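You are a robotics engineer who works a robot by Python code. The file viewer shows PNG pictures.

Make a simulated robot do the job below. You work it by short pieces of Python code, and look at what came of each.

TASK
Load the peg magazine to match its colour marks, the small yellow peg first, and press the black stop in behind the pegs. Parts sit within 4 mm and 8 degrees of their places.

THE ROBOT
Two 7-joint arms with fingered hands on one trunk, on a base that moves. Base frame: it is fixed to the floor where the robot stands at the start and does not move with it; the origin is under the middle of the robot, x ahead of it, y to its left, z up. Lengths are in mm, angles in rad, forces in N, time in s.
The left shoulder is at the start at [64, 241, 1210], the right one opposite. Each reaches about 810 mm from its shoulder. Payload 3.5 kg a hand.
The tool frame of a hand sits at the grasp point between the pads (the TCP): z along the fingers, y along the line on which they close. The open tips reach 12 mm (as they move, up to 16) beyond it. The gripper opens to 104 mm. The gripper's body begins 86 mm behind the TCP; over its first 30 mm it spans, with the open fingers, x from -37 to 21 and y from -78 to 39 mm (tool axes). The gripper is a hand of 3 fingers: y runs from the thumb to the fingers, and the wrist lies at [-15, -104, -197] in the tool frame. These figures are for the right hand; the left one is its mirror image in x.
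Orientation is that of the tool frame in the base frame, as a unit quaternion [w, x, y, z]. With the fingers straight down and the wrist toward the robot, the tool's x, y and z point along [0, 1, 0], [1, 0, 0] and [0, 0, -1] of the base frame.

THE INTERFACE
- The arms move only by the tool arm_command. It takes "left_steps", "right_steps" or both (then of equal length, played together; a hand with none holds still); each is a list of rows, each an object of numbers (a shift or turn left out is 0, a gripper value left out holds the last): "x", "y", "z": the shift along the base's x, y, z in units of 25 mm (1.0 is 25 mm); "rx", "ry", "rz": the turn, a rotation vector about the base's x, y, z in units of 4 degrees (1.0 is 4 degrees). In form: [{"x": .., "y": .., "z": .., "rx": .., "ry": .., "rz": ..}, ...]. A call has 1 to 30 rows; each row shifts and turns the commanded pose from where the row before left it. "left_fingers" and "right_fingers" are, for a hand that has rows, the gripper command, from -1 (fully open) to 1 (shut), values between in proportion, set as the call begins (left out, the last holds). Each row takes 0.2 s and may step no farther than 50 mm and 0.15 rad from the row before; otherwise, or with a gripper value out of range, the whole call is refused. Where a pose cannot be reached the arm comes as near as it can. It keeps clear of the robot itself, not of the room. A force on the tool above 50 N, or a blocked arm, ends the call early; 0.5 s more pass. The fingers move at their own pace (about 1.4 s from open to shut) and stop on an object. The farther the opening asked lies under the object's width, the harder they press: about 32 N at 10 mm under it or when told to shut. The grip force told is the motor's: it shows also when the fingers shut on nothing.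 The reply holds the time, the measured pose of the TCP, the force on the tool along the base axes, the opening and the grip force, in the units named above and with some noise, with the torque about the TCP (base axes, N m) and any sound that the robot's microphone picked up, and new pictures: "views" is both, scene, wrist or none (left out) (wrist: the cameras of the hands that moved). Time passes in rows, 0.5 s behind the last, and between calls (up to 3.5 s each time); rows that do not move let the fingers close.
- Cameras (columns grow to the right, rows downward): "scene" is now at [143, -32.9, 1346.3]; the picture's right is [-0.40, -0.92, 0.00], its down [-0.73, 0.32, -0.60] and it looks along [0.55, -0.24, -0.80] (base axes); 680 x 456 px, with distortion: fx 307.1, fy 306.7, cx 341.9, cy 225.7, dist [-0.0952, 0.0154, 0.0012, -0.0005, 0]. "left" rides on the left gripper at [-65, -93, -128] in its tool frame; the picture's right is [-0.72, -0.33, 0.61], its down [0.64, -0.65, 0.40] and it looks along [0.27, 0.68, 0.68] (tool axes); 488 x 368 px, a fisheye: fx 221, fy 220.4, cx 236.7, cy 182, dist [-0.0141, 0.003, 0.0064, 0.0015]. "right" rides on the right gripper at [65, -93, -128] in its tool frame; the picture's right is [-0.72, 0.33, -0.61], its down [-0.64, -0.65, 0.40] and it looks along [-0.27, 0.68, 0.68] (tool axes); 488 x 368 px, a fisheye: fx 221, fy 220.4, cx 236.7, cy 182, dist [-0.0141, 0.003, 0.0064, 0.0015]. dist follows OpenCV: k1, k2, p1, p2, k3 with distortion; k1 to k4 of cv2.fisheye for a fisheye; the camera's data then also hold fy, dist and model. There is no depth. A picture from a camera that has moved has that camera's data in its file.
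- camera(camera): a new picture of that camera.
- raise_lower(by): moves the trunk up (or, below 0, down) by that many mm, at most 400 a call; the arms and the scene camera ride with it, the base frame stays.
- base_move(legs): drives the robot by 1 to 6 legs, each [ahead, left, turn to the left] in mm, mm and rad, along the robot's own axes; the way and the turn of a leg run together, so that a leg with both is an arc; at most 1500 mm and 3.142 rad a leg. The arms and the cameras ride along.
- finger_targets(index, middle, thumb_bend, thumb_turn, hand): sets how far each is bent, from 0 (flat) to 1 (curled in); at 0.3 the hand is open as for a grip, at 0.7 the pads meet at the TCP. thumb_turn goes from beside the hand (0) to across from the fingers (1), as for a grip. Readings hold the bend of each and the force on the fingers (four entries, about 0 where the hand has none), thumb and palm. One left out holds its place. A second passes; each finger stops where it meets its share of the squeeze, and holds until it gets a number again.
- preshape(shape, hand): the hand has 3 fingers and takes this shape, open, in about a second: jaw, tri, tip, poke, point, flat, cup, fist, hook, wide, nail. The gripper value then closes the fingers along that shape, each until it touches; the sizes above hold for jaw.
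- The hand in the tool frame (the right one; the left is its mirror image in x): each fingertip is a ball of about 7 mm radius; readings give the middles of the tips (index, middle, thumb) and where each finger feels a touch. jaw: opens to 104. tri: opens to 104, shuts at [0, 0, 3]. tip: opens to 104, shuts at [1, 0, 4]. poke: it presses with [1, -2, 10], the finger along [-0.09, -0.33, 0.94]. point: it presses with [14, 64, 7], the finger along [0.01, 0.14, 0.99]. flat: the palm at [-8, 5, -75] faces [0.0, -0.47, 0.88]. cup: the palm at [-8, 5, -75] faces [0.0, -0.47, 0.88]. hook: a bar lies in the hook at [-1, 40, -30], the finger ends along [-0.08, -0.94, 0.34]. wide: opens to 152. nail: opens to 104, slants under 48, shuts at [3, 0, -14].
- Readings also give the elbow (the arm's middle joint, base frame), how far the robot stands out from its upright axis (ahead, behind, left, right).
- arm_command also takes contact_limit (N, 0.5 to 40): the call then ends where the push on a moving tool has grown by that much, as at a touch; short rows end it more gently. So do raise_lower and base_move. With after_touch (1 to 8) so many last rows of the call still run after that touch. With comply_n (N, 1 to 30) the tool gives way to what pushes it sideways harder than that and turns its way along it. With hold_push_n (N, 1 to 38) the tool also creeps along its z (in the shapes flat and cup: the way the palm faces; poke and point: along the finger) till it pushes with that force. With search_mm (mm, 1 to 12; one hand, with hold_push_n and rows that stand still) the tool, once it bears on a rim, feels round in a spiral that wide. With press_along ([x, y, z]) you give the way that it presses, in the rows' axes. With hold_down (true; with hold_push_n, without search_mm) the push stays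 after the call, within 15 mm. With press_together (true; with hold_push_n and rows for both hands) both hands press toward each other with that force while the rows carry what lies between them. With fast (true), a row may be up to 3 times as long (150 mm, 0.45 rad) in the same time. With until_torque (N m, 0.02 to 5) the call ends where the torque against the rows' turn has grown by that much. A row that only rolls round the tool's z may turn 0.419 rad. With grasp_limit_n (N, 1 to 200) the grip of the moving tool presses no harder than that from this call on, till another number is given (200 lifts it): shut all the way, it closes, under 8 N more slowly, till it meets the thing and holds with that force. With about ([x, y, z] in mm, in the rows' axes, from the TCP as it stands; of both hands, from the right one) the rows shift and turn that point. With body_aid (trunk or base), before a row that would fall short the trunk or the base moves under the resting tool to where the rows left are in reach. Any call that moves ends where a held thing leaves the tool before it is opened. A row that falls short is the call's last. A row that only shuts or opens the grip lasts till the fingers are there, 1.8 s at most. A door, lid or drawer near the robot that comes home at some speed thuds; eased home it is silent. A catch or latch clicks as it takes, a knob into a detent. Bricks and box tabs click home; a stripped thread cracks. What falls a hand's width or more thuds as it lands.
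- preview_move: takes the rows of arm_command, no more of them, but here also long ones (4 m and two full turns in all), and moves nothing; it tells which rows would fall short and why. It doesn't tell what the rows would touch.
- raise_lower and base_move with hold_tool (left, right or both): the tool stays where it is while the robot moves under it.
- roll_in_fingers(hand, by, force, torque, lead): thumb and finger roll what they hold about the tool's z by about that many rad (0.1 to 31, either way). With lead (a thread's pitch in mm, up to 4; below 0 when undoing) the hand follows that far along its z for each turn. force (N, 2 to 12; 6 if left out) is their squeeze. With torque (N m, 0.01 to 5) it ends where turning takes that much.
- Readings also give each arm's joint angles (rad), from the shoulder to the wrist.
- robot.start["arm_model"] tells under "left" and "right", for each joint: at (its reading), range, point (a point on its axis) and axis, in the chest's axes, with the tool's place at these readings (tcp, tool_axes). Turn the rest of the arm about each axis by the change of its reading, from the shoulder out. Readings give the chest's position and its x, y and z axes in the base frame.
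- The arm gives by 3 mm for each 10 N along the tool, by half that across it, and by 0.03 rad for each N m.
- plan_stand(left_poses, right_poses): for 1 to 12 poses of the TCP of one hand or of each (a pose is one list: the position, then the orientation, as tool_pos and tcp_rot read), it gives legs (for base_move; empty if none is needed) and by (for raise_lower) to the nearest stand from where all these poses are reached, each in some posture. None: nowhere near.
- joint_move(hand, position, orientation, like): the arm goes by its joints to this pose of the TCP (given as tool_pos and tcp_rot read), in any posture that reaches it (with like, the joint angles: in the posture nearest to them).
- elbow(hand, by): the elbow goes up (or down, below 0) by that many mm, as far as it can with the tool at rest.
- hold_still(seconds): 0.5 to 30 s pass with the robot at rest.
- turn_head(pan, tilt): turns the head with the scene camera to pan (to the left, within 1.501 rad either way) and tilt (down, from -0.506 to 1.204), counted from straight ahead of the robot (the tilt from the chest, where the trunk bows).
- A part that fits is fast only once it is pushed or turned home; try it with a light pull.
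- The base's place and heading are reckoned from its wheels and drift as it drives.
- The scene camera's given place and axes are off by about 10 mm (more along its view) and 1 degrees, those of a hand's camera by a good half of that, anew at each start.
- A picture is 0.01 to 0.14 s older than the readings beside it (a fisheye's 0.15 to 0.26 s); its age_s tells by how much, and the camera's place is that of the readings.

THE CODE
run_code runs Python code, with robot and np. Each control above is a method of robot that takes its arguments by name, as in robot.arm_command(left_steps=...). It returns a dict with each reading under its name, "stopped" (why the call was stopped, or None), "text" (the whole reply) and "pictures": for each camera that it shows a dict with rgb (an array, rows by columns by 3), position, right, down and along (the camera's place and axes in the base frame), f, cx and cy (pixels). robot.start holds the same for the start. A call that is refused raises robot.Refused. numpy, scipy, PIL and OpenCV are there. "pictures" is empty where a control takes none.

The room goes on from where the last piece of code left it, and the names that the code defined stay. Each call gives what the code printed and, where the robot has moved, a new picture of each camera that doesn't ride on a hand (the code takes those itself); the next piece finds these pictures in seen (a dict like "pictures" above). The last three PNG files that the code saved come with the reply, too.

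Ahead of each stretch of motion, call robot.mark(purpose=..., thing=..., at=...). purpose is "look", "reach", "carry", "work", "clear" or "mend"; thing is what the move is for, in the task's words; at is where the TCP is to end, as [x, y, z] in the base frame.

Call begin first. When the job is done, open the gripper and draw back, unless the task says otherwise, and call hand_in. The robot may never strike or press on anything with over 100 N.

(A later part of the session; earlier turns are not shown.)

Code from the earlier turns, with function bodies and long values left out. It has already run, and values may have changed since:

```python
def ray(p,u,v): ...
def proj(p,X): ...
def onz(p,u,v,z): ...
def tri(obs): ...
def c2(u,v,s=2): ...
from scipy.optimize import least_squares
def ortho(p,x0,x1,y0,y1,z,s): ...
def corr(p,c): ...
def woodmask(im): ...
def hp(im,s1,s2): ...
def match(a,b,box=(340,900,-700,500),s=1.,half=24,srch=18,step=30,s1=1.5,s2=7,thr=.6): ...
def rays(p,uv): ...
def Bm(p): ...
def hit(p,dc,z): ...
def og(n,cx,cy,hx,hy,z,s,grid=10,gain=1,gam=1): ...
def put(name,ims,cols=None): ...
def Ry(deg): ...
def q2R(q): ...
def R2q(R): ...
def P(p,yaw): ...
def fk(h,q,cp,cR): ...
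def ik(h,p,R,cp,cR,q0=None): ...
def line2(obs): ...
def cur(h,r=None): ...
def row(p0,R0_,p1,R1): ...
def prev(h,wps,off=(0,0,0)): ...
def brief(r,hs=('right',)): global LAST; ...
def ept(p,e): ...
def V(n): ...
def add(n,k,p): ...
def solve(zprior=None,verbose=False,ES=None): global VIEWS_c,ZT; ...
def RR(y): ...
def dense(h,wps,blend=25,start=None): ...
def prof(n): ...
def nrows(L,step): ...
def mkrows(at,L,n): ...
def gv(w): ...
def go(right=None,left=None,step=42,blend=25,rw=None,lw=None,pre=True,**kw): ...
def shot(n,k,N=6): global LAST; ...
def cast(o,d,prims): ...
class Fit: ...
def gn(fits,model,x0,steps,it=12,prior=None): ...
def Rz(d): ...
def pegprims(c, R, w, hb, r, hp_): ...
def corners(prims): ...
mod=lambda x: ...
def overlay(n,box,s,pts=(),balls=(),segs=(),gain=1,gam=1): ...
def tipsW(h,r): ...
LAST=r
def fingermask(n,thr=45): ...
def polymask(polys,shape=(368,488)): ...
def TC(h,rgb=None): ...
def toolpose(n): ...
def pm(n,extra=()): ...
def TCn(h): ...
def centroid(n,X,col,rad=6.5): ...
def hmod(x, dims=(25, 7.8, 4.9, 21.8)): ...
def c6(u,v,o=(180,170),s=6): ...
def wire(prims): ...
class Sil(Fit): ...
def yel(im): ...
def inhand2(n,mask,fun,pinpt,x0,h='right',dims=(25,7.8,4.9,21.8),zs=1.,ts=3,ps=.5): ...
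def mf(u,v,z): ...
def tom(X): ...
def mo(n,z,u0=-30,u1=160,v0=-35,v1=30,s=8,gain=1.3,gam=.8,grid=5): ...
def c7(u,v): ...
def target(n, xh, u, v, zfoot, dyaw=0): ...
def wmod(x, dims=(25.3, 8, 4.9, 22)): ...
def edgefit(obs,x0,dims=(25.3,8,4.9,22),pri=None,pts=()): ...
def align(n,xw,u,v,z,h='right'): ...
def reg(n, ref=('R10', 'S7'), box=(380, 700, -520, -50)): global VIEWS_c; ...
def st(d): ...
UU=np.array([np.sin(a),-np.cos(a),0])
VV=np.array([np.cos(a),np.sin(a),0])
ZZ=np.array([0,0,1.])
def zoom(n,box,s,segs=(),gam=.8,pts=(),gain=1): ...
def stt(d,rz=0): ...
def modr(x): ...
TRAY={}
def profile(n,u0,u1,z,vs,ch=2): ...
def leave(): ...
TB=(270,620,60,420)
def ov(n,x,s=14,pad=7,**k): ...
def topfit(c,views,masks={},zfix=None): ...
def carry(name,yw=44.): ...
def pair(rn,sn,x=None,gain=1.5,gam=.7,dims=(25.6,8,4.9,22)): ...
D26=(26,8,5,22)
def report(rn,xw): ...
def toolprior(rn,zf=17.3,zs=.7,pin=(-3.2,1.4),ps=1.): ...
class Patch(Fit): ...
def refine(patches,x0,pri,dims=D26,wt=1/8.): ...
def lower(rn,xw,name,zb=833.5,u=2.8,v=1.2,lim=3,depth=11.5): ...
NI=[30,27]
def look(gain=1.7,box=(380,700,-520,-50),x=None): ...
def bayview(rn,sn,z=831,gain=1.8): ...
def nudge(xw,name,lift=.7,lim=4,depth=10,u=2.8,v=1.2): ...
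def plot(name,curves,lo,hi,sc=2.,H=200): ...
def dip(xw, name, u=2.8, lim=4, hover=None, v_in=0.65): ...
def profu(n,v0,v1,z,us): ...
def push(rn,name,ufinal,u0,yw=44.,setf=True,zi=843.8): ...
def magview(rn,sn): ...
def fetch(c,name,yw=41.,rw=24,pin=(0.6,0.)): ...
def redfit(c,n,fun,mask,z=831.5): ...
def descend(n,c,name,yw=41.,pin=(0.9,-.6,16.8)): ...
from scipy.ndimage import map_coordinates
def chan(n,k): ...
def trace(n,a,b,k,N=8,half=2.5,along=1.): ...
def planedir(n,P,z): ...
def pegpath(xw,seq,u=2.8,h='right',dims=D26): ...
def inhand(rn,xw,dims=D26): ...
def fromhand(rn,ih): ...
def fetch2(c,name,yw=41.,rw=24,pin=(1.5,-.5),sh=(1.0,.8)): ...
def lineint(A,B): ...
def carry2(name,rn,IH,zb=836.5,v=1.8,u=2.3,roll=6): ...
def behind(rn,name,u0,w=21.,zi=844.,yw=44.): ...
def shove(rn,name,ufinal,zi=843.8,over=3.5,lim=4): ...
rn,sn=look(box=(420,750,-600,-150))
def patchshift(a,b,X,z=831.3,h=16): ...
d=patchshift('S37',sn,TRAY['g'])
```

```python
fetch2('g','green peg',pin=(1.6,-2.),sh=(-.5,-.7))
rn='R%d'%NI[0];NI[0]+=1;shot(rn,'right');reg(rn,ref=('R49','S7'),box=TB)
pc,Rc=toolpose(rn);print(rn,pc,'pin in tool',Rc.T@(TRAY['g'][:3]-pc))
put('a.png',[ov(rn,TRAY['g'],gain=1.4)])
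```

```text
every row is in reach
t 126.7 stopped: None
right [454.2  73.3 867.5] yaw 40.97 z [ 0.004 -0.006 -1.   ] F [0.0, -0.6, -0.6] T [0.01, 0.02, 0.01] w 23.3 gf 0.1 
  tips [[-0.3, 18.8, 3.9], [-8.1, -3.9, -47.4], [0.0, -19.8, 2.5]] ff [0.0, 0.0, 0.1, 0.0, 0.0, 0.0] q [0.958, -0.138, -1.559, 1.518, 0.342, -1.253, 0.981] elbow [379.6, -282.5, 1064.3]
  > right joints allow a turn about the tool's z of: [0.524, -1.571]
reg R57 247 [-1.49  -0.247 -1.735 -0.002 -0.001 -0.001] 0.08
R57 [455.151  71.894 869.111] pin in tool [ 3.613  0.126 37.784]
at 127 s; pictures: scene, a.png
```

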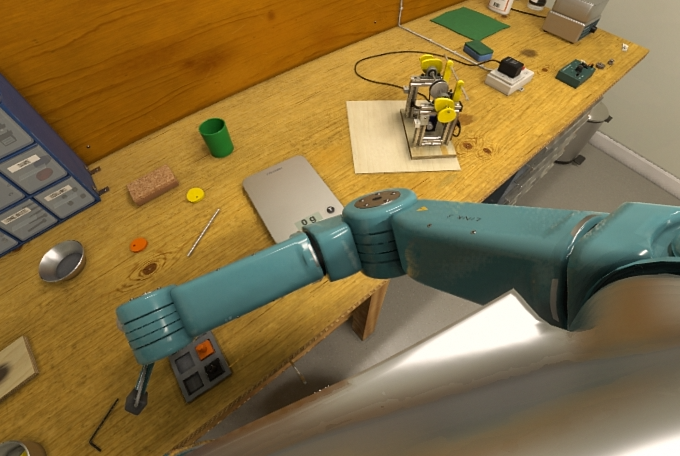

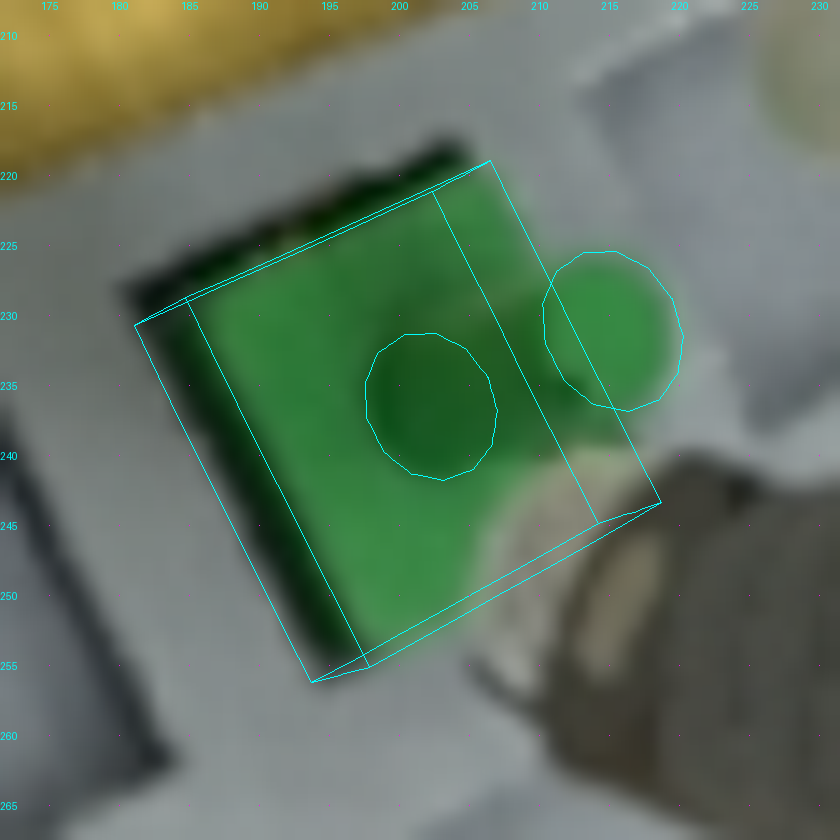

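```python
rn=descend(rn,'g','green peg',yw=41.,pin=(1.3,-1.7,15.6))
put('b.png',[zoom('R50',(190,205,250,265),14,gain=1.2,gam=.8),zoom(rn,(190,205,250,265),14,gain=1.4,gam=.8)])
```

```text
rows 4
t 127.8 stopped: None
right [455.6  75.3 844.5] yaw 40.97 z [-0.     0.009 -1.   ] F [-0.1, 0.1, 0.3] T [-0.02, 0.02, 0.0] w 23.3 gf 0.0 
  tips [[-0.3, 18.8, 3.9], [-8.1, -3.9, -47.4], [0.0, -19.8, 2.5]] ff [0.1, 0.0, 0.0, 0.0, 0.0, 0.0] q [0.922, -0.141, -1.576, 1.454, 0.307, -1.182, 0.983] elbow [370.3, -285.0, 1054.4]
  > right joints allow a turn about the tool's z of: [0.524, -1.571]
reg R58 251 [-0.79  -0.779 -1.344  0.     0.    -0.001] 0.06
R58 [454.954  75.264 846.805] pin in tool [ 0.556 -2.074 15.499]
at 128 s; pictures: scene, a.png, b.png
```

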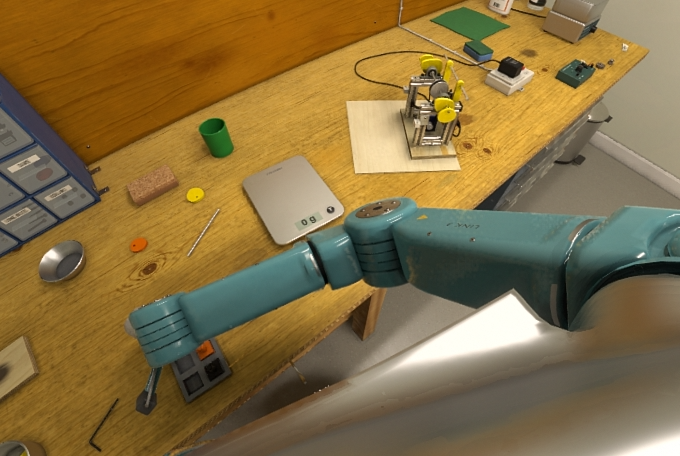

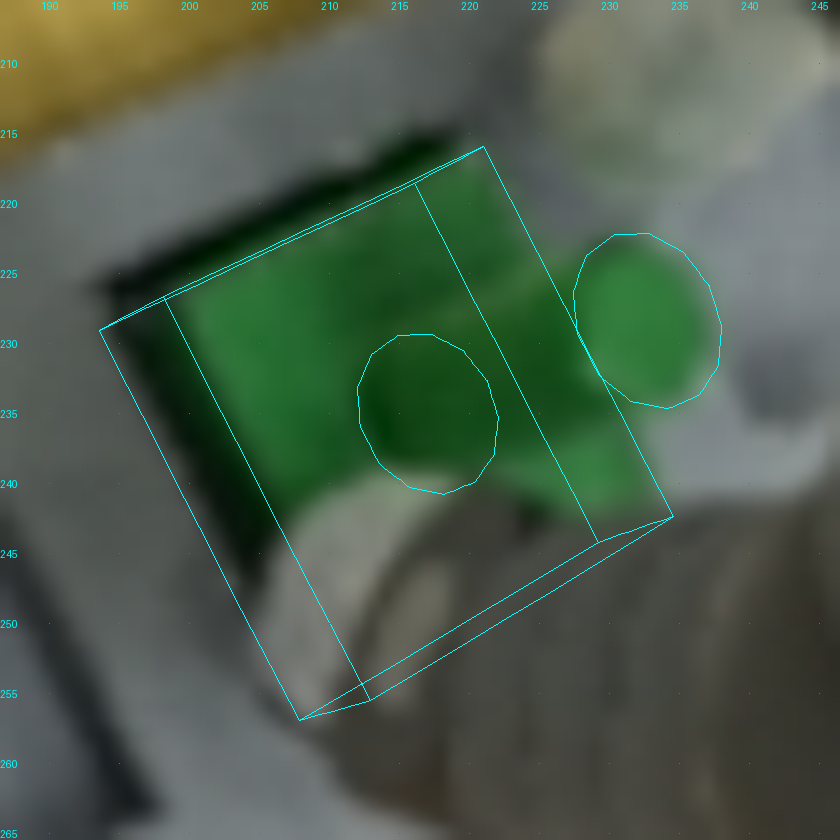

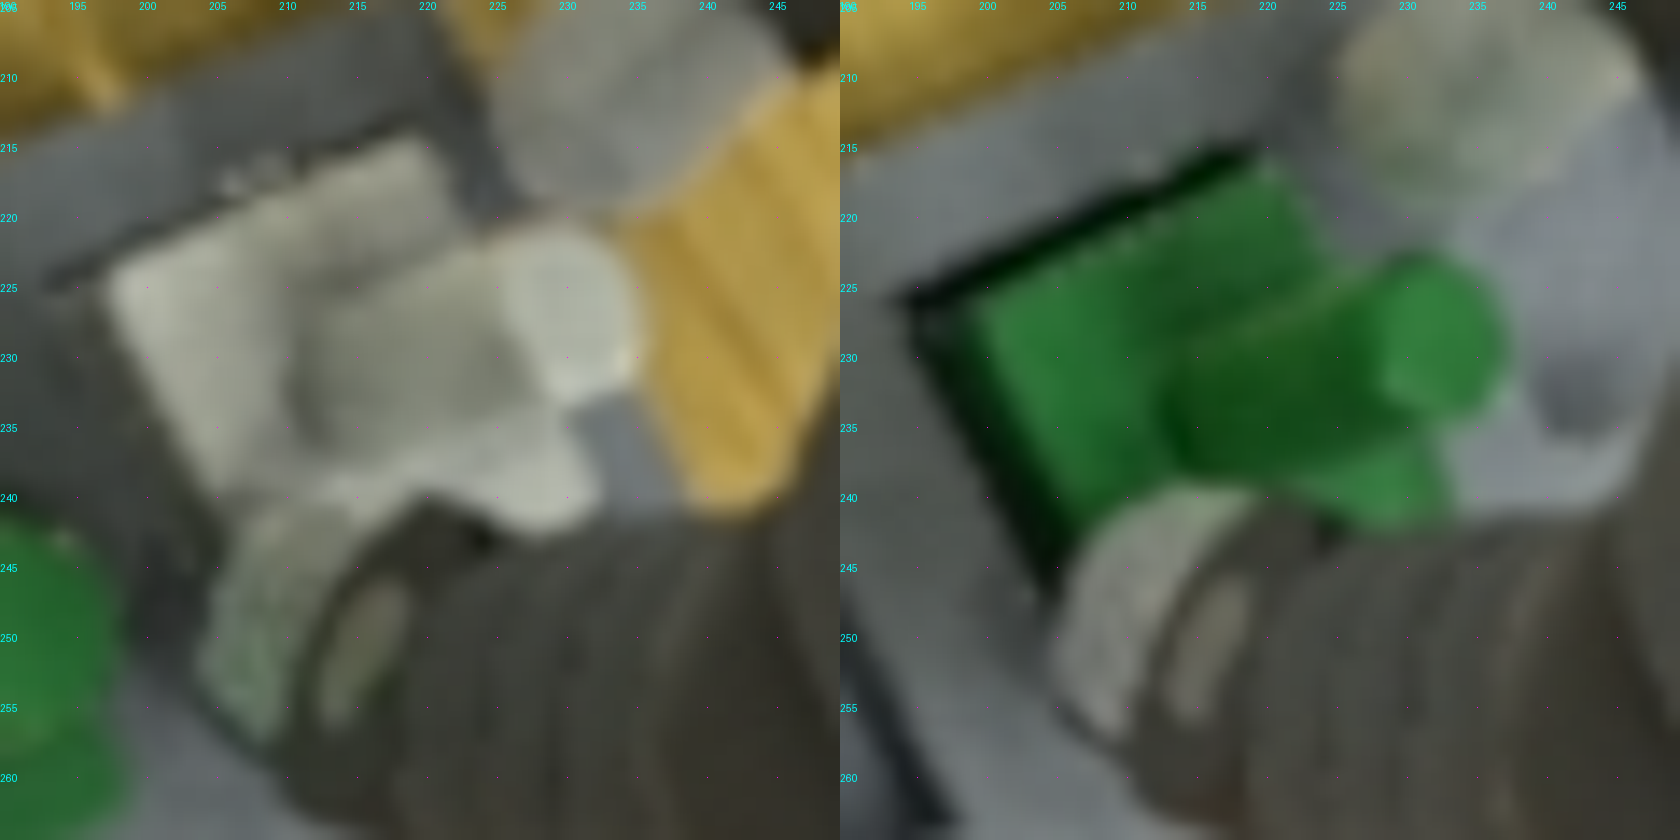

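```python
p,R=cur('right');d=R@np.array([-.8,-.2,0])
robot.mark(purpose='reach',thing='green peg',at=[float(a) for a in p+d])
r=robot.arm_command(right_steps=[st(d)]+[st([0,0,0])]*5,right_fingers=1,grasp_limit_n=10);brief(r)
rp=rn;rn='R%d'%NI[0];NI[0]+=1;shot(rn,'right');reg(rn,ref=(rp,'S7'),box=TB);pc,Rc=toolpose(rn);print(rn,pc,'pin in tool',Rc.T@(TRAY['g'][:3]-pc))
put('a.png',[zoom('R51',(190,205,250,265),14,gain=1.3,gam=.8),zoom(rn,(190,205,250,265),14,wire(pegprims(TRAY['g'][:3],Rz(TRAY['g'][3]),26,8,5,22)),gain=1.5,gam=.8)])
```

```text
t 130.0 stopped: None
right [455.1  73.1 845.3] yaw 40.97 z [-0.     0.009 -1.   ] F [0.0, 0.2, 0.0] T [0.04, 0.02, -0.02] w 3.4 gf 10.0 
  tips [[0.9, 8.5, 4.2], [-8.1, -2.9, -56.9], [-0.6, -11.9, 3.7]] ff [9.9, 0.1, 0.0, 0.1, 9.9, 0.0] q [0.92, -0.138, -1.578, 1.459, 0.307, -1.183, 0.983] elbow [371.4, -286.2, 1057.0]
  > left_mean force: [-0.07, -0.08, -0.13]
  > right_mean force: [-0.14, -0.05, 0.42]
  > right_touch: [[1.5, 4.0, 4.1], -, [0.1, -5.8, 2.9]]
  > right joints allow a turn about the tool's z of: [0.524, -1.571]
reg R59 258 [-1.835 -0.374 -1.547  0.001  0.001  0.001] 0.05
R59 [454.842  74.283 845.841] pin in tool [ 1.233 -1.339 14.543]
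at 130 s; pictures: scene, a.png
```

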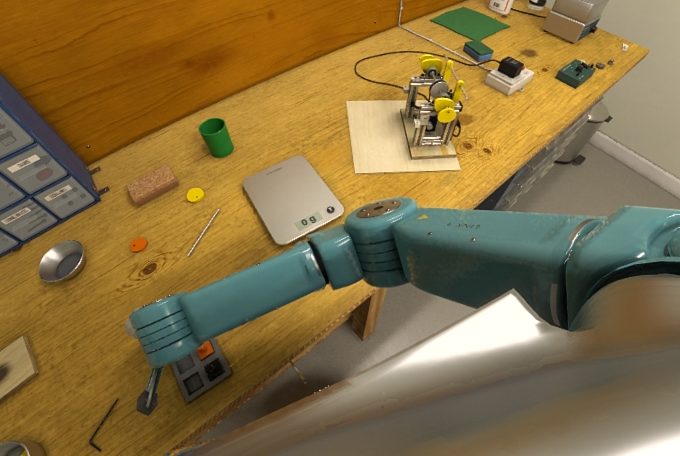

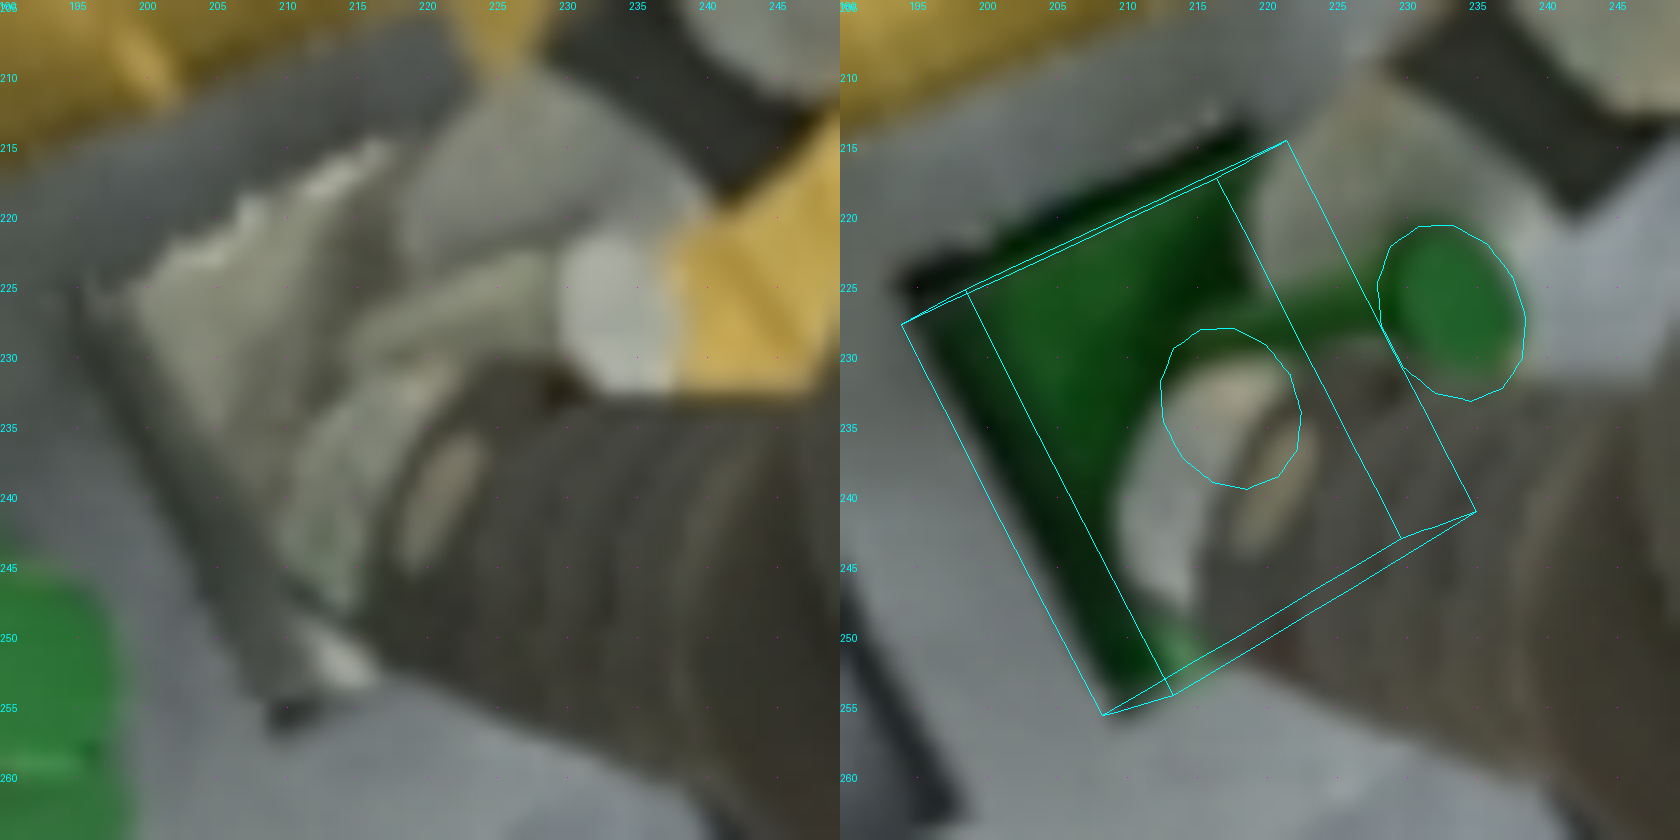

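```python
pc,Rc=toolpose(rn);IH=(np.array([1.6,-.6,14.6]),Rc.T@Rz(10.8-90))
carry2('green peg',rn,IH,zb=836.)
rn,sn=look();xw=fromhand(rn,IH);print(xw);report(rn,xw);pair(rn,sn,xw,dims=D26,gain=1.6,gam=.8)
```

```text
t 133.9 stopped: None
right [ 451.6 -359.4  858.1] yaw 44.38 z [ 0.096  0.031 -0.995] F [0.6, 0.1, -0.1] T [-0.01, 0.02, -0.03] w 4.2 gf 10.2 
  tips [[0.9, 8.5, 4.2], [-7.3, -1.7, -57.8], [0.2, -10.5, 3.0]] ff [9.7, 0.0, 0.1, 0.0, 9.9, 0.0] q [0.841, 1.332, -1.522, 2.199, 0.447, -0.44, 0.595] elbow [225.3, -640.7, 1187.6]
  > right_touch: [[1.2, 4.3, 4.0], -, [0.5, -6.8, 2.8]]
  > right joints allow a turn about the tool's z of: [1.745, 0.0]
reg R60 227 [-0.537  1.379 -0.041  0.002  0.     0.001] 0.09
reg S43 261 [ 0.279 -0.399 -0.172 -0.001  0.001 -0.   ] 0.05
R60 S43 tool [  4.263   1.12  858.337] [array([ -0.8,   8.4, 854.9]), array([ 11.9,  -2.5, 916. ]), array([  9.4,  -7.7, 854.4])]
[  3.073   1.284 843.686   0.068   5.771   0.043]
foot top in tool [ 1.6 -0.6 14.6] pin at z=3 [ 1.662 -0.551  3.   ] bottom centre [  3.067   2.088 835.727]
at 134 s; pictures: scene, a.png
```

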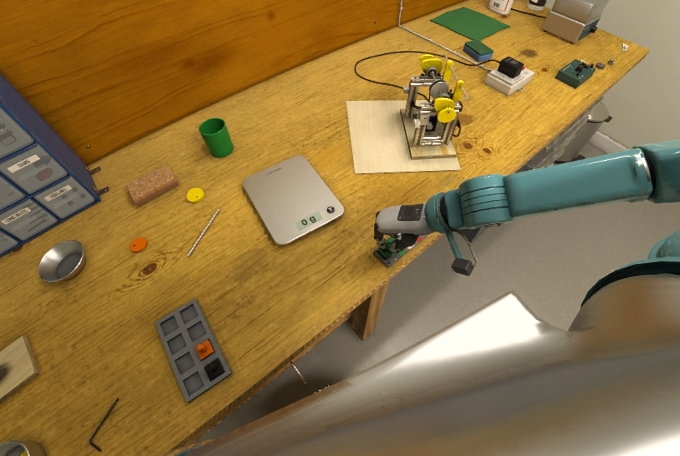

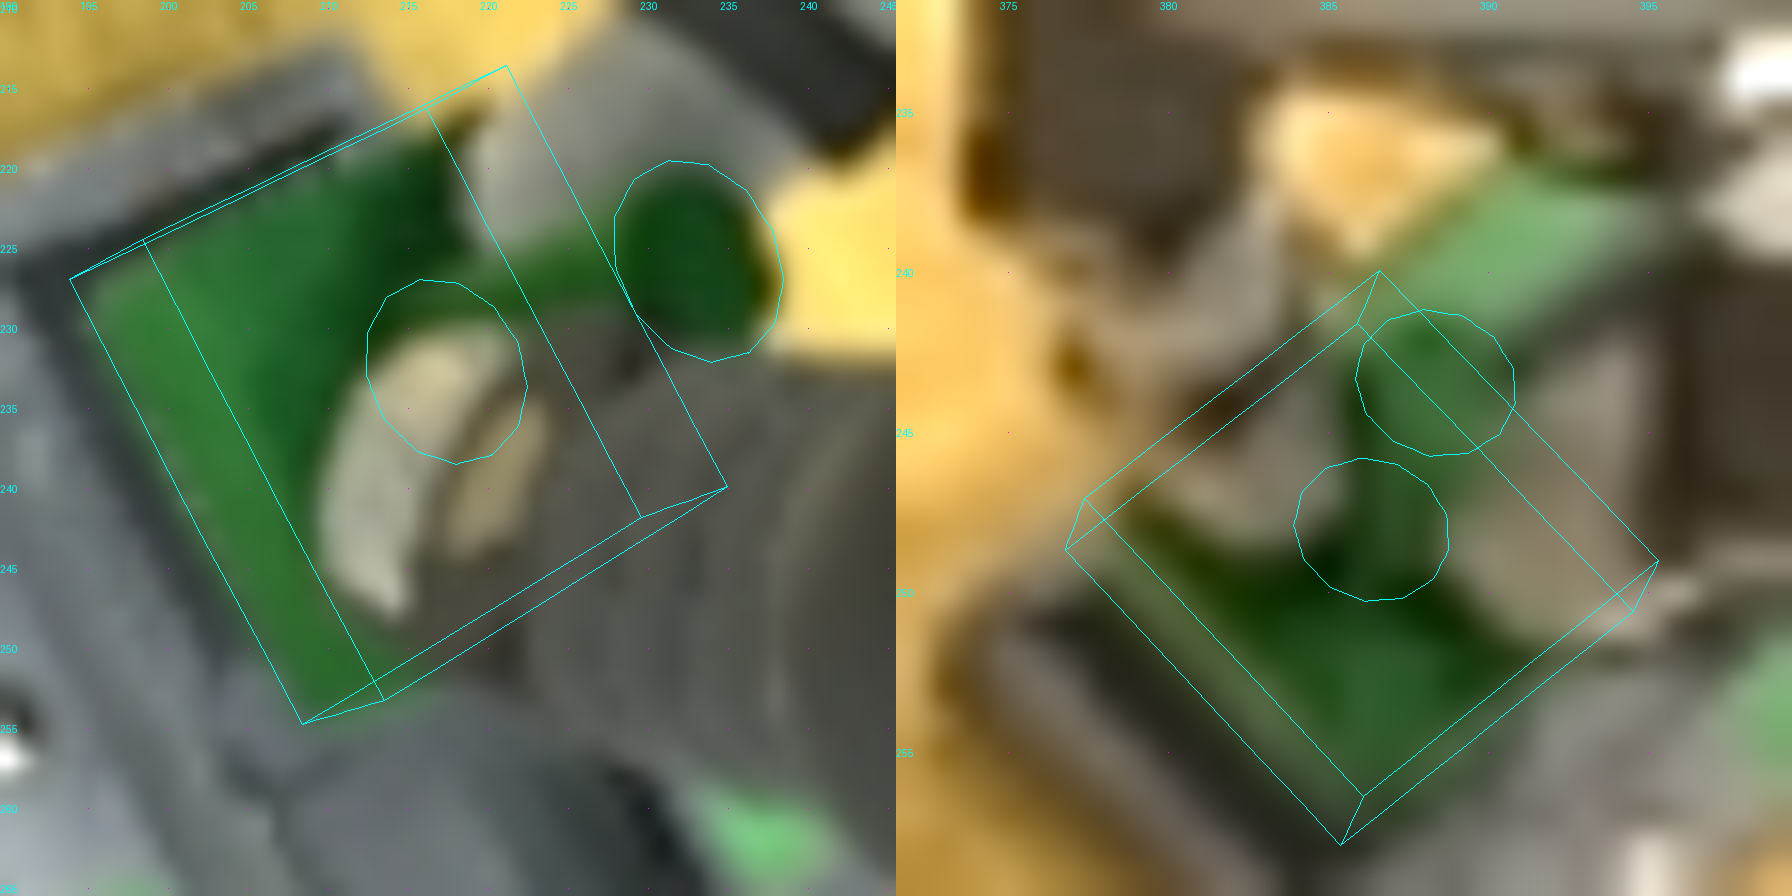

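```python
E={}
E['nb']=trace(rn,(195.5,230),(207.5,252.5),'G',10,half=2.5);E['lt']=trace(rn,(197,226.3),(209,220.3),'G',7,half=2.5);E['rv']=trace(rn,(210.3,255),(214,253.8),'G',3,half=2,along=.5)
E['slb']=trace(sn,(378.5,250.5),(384,256.3),'G',6,half=2,along=.6);E['snb']=trace(sn,(387,257.3),(390,254.6),'G',4,half=2,along=.5)
for k,n in [('nb',rn),('lt',rn),('slb',sn),('snb',sn)]: print(k,planedir(n,E[k],834.4 if 'nb' in k else 840))
obs=[(rn,'nb',E['nb'],.25),(rn,'lt',E['lt'],.4),(rn,'rv',E['rv'],.4),(sn,'lb',E['slb'],.4),(sn,'nb',E['snb'],.5)]
tp_=toolprior(rn,14.6,.5,(1.5,-.7),.8)
xw=edgefit(obs,xw,D26,lambda x:tp_(x)+[(x[4]-5.8)/1.5,(x[5]-.1)/1.5],[(rn,(233.,226.),.4),(sn,(388.2,243.6),.4)]);report(rn,xw);pair(rn,sn,xw,dims=D26,gain=1.6,gam=.8)
```

```text
nb (array([  3.48, -10.79, 834.4 ]), np.float64(0.68), array([ 0.1 , -0.04, -0.04, -0.01,  0.01, -0.03, -0.06, -0.  , -0.  ,
        0.07]))
lt (array([ -9.2 ,  -4.79, 840.  ]), np.float64(1.88), array([ 0.2 ,  0.06, -0.18, -0.18, -0.12, -0.  ,  0.22]))
slb (array([-11.  ,   0.35, 840.  ]), np.float64(2.55), array([-0.09,  0.04,  0.07,  0.04, -0.01, -0.05]))
snb (array([ -1.97, -11.33, 834.4 ]), np.float64(-2.74), array([ 0.1 , -0.08, -0.13,  0.11]))
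[  3.682   1.388 843.598   0.604   6.122  -0.772] sd [0.142 0.261 0.339 0.748 0.768 0.726] res [-0.8 -0.2 -0.1 -0.1 -0.1  0.1  0.3  0.2  0.2  0.   1.4  0.8 -0.1 -0.2
 -0.2  0.   0.5 -1.1 -0.4 -0.2 -0.4 -0.3 -0.   0.3  0.7  1.   0.1  0.5
  0.7  0.6  0.7  0.4  0.7 -0.5  0.2 -0.3 -0.1  0.2 -0.6]
foot top in tool [ 1.025 -0.825 14.694] pin at z=3 [ 1.267 -0.755  3.003] bottom centre [  3.79    2.241 835.644]
at 134 s; pictures: a.png
```

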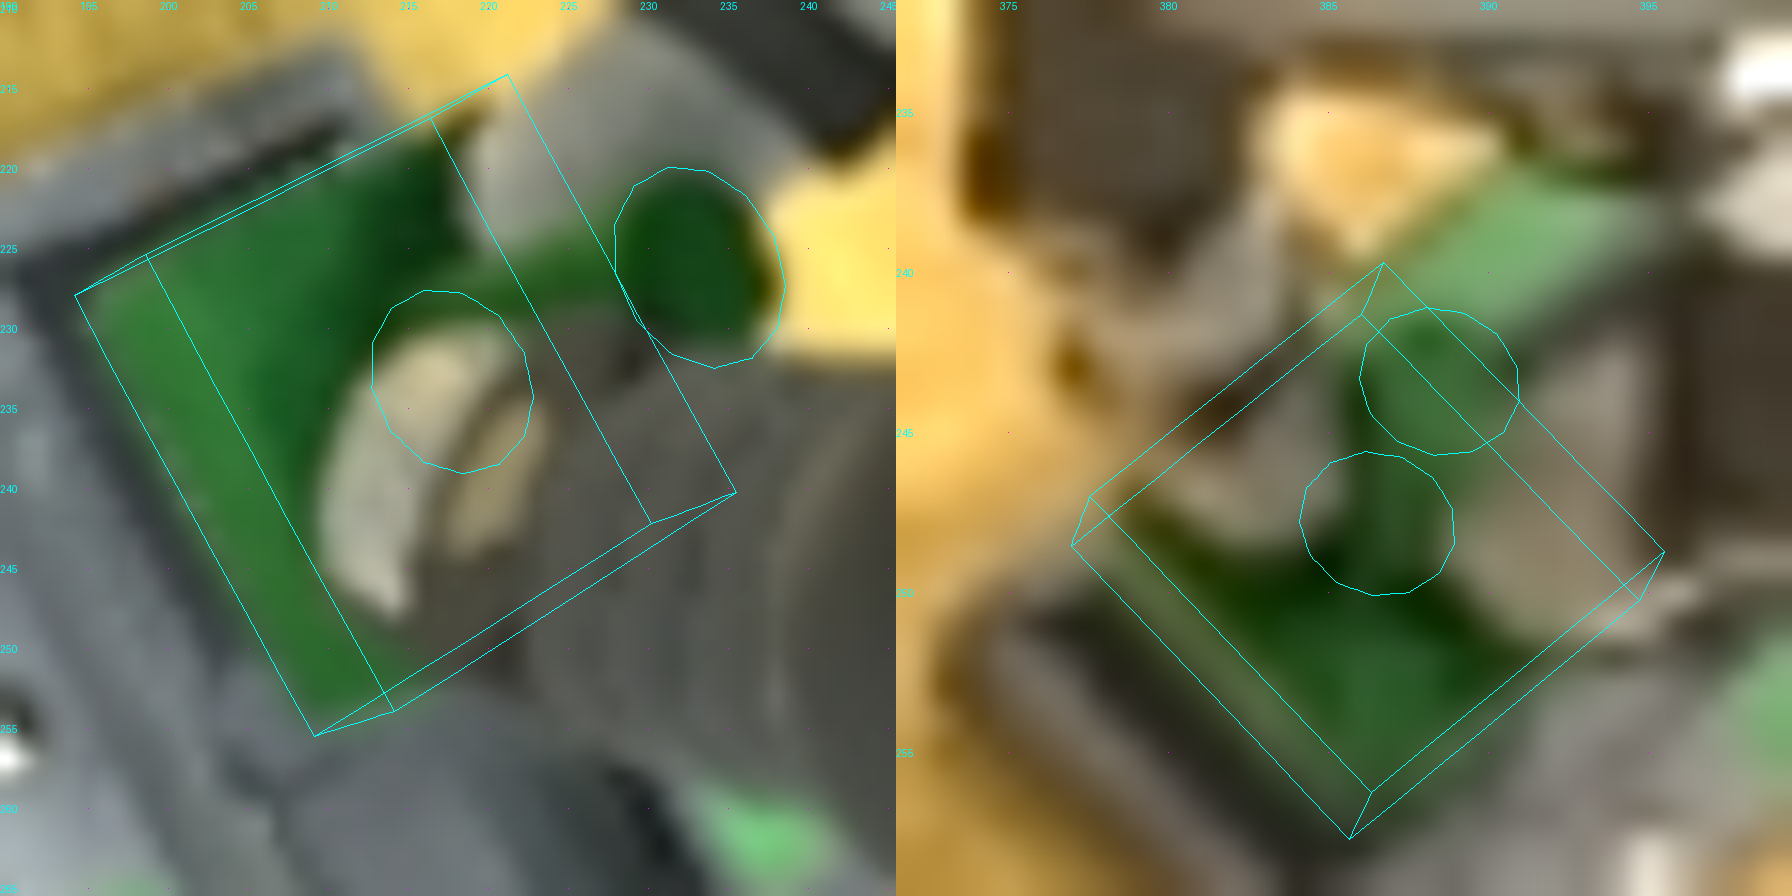

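```python
IH=inhand(rn,xw)
seq=[(2.2,833,6),(2.1,831.2,6),(1.4,830.5,6),(.9,830.,6),(.85,828.9,5),(1.,827.5,3.6),(1.2,826.,2.2),(1.35,824.7,.9),(1.4,823.6,0)]
rows,ps=pegpath(xw,seq)
robot.mark(purpose='carry',thing='green peg',at=[float(a) for a in ps[-1][0]])
r=robot.arm_command(right_steps=rows,contact_limit=5);brief(r)
rn,sn=look();xw=fromhand(rn,IH);print(xw);report(rn,xw);pair(rn,sn,xw,dims=D26,gain=1.6,gam=.8);bayview(rn,sn,831.5,gain=1.5)
```

```text
t 136.2 stopped: None
right [ 454.5 -356.3  847.4] yaw 43.73 z [-0.007  0.018 -1.   ] F [1.8, 0.1, -0.2] T [0.01, 0.02, 0.05] w 3.6 gf 10.1 
  tips [[0.9, 8.5, 4.2], [-8.0, -2.1, -59.3], [1.5, -11.3, 2.7]] ff [10.3, 0.1, 0.0, 0.0, 9.8, 0.0] q [0.935, 1.276, -1.583, 2.136, 0.684, -0.489, 0.456] elbow [236.5, -637.8, 1180.7]
  > right_touch: [[0.6, 3.8, 4.2], -, [1.0, -5.3, 2.9]]
  > right joints allow a turn about the tool's z of: [1.745, 0.0]
reg R61 227 [-0.259  1.048  0.328  0.001  0.     0.001] 0.1
reg S44 254 [ 0.151 -0.306 -0.13  -0.001  0.001 -0.   ] 0.05
R61 S44 tool [  3.048   3.703 846.835] [array([ -2. ,  10.6, 842.7]), array([ 12.2,   5.8, 906. ]), array([  7.3,  -6.9, 844. ])]
[  2.271   2.483 832.153   0.102   0.307  -0.05 ]
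foot top in tool [ 1.025 -0.825 14.694] pin at z=3 [ 1.267 -0.755  3.003] bottom centre [  2.278   2.526 824.153]
at 136 s; pictures: scene, a.png, c.png
```

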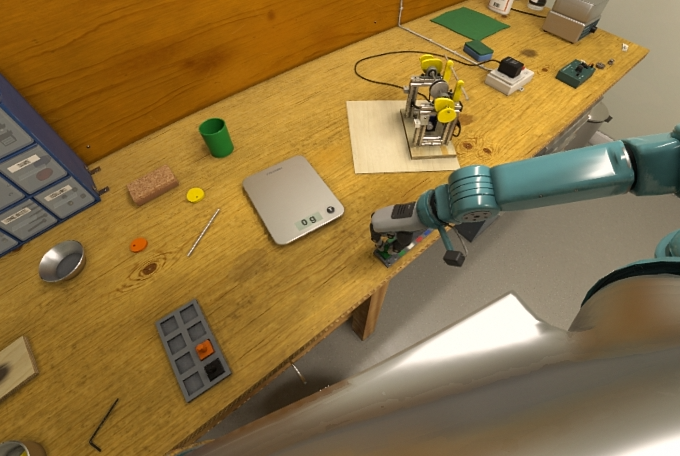

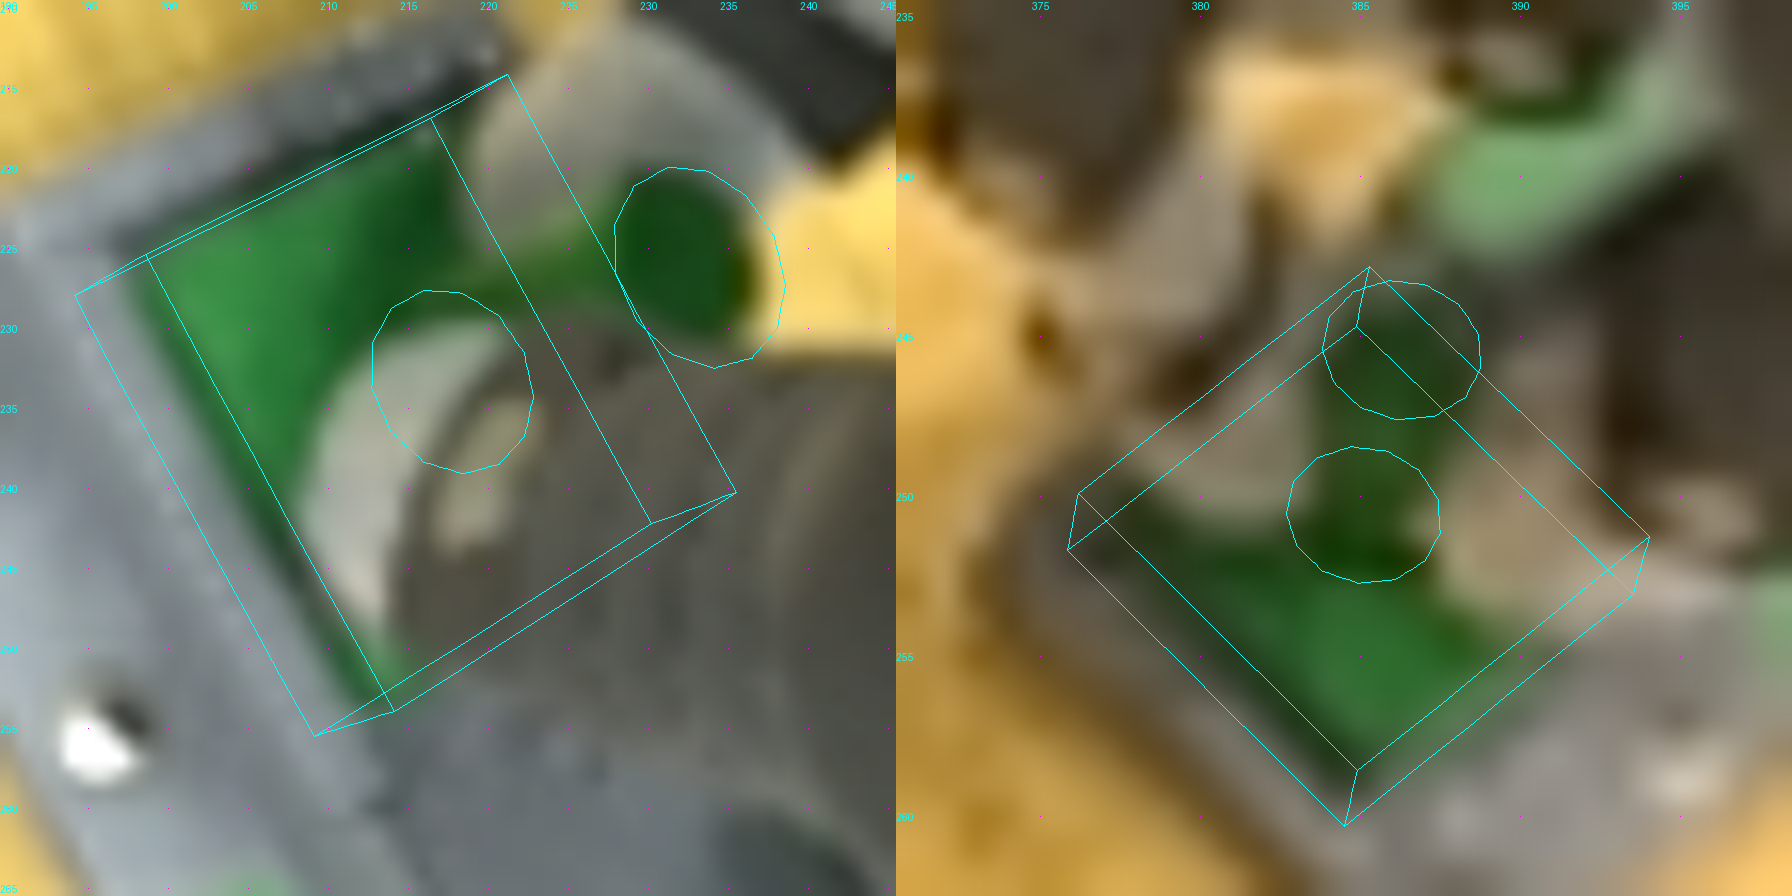

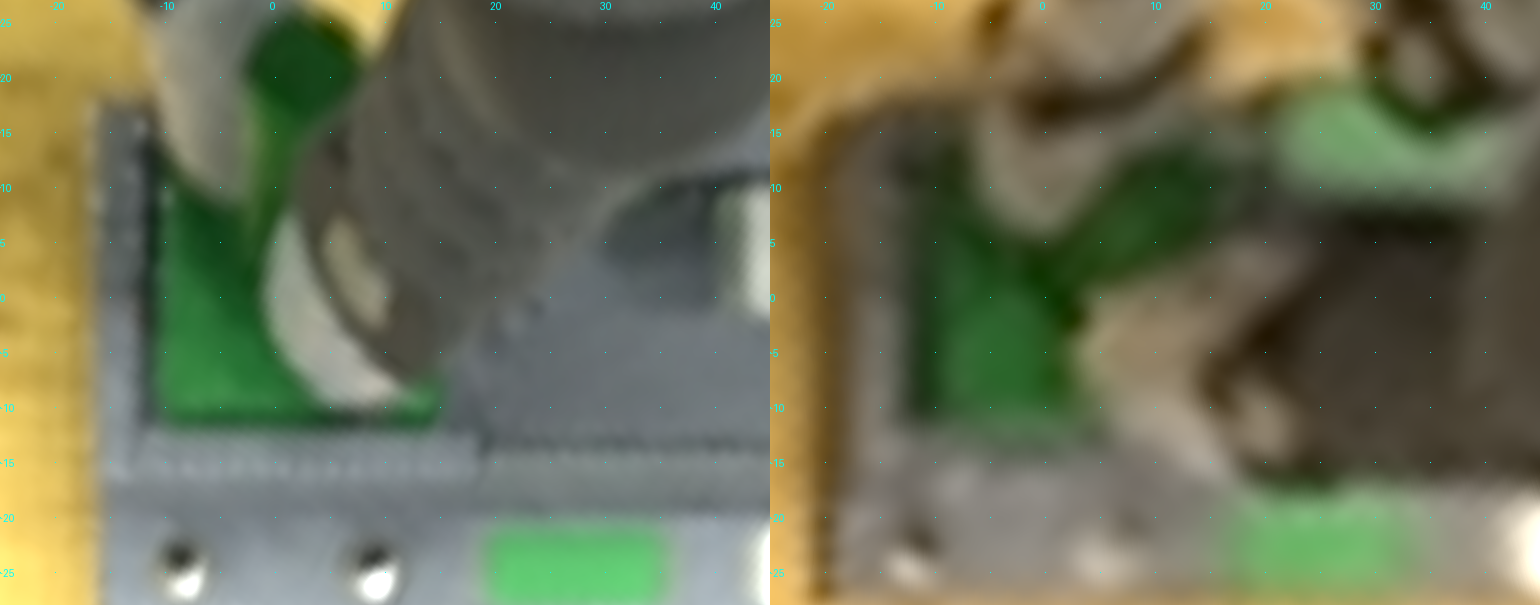

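```python
behind(rn,'green peg',2.4)
rn,sn=look();bayview(rn,sn,831.5,gain=1.5)
```

```text
t 138.4 stopped: None
right [ 435.4 -354.7  848.3] yaw 43.74 z [ 0.004 -0.002 -1.   ] F [0.0, 0.1, -0.1] T [-0.05, -0.01, -0.03] w 21.0 gf 0.0 
  tips [[0.2, 16.8, 4.1], [-9.1, -3.6, -48.7], [-0.3, -18.4, 3.7]] ff [0.0, 0.1, 0.0, 0.0, 0.0, 0.1] q [0.871, 1.302, -1.557, 2.21, 0.548, -0.531, 0.553] elbow [228.3, -639.2, 1179.8]
  > right joints allow a turn about the tool's z of: [1.745, -0.175]
reg R62 214 [ 2.02   0.901  1.885 -0.     0.002 -0.001] 0.08
reg S45 268 [ 0.293 -0.351 -0.231 -0.001  0.001 -0.   ] 0.06
R62 S45 tool [ -2.894 -11.572 848.598] [array([-11.3,   3. , 844.6]), array([  6.6, -10.5, 897.3]), array([  6.4, -27.4, 844.8])]
at 138 s; pictures: scene, c.png
```

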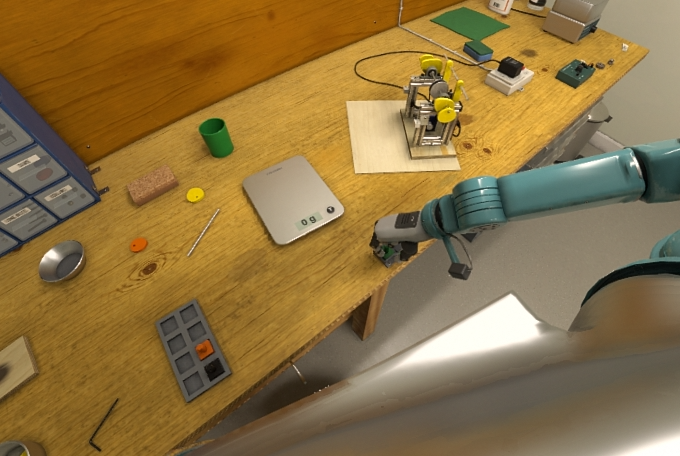

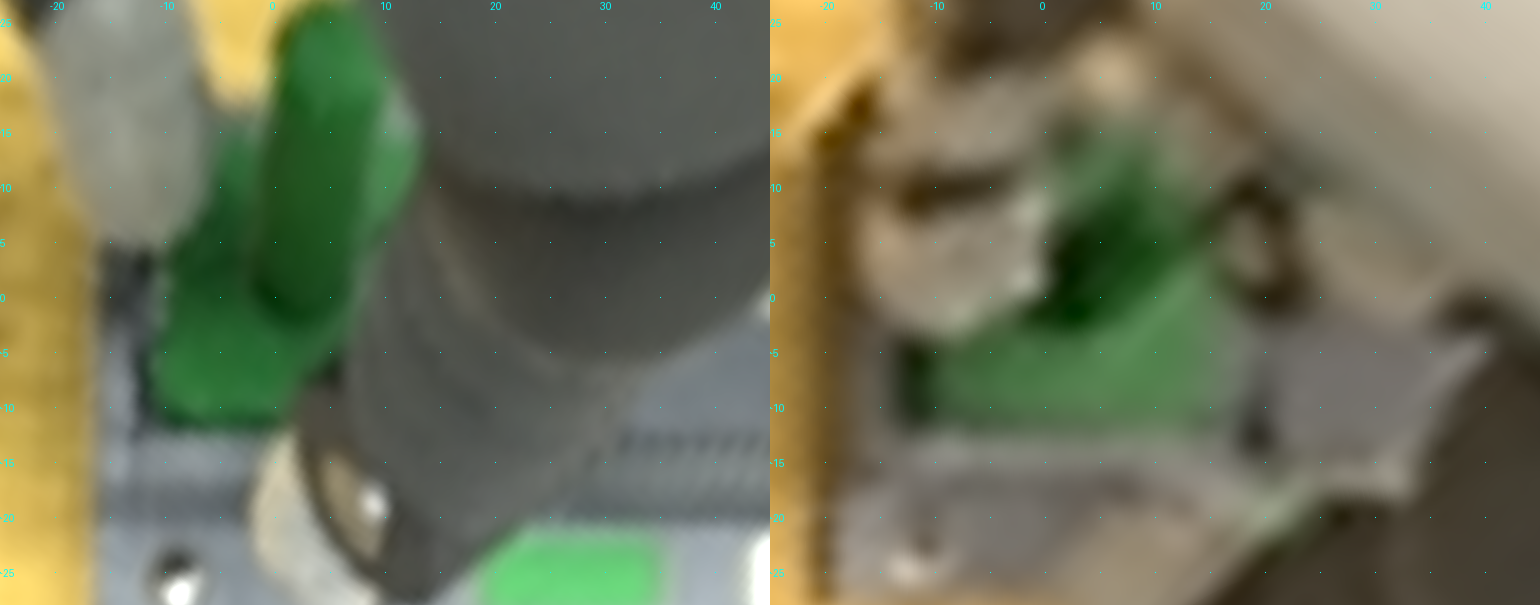

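```python
shove(rn,'green peg',29.7,over=4.5,lim=5)
rn,sn=look(box=(420,750,-600,-150));magview(rn,sn)
```

```text
t 140.7 stopped: None
right [ 442.8 -388.2  847.4] yaw 43.84 z [ 0.004  0.    -1.   ] F [-1.0, 2.8, 0.6] T [0.0, -0.02, 0.06] w 21.1 gf 0.1 
  tips [[-1.0, 18.0, 4.3], [-9.2, -3.7, -46.7], [-0.3, -18.4, 3.7]] ff [3.3, 0.0, 0.0, 0.0, 0.1, 0.0] q [0.922, 1.368, -1.595, 2.142, 0.726, -0.421, 0.372] elbow [218.6, -646.1, 1195.8]
  > right_touch: [[-4.7, 15.6, 3.9], -, -]
  > right joints allow a turn about the tool's z of: [2.443, 0.0]
reg R63 120 [-0.459  0.088  0.826  0.001 -0.     0.001] 0.12
reg S46 265 [ 0.277 -0.3   -0.233 -0.001  0.001 -0.   ] 0.05
R63 S46 tool [ 29.802 -14.879 847.152] [array([ 21.8,   1.3, 842.9]), array([ 39.6, -13.8, 893.9]), array([ 39.2, -30.7, 843.4])]
at 141 s; pictures: scene, c.png
```

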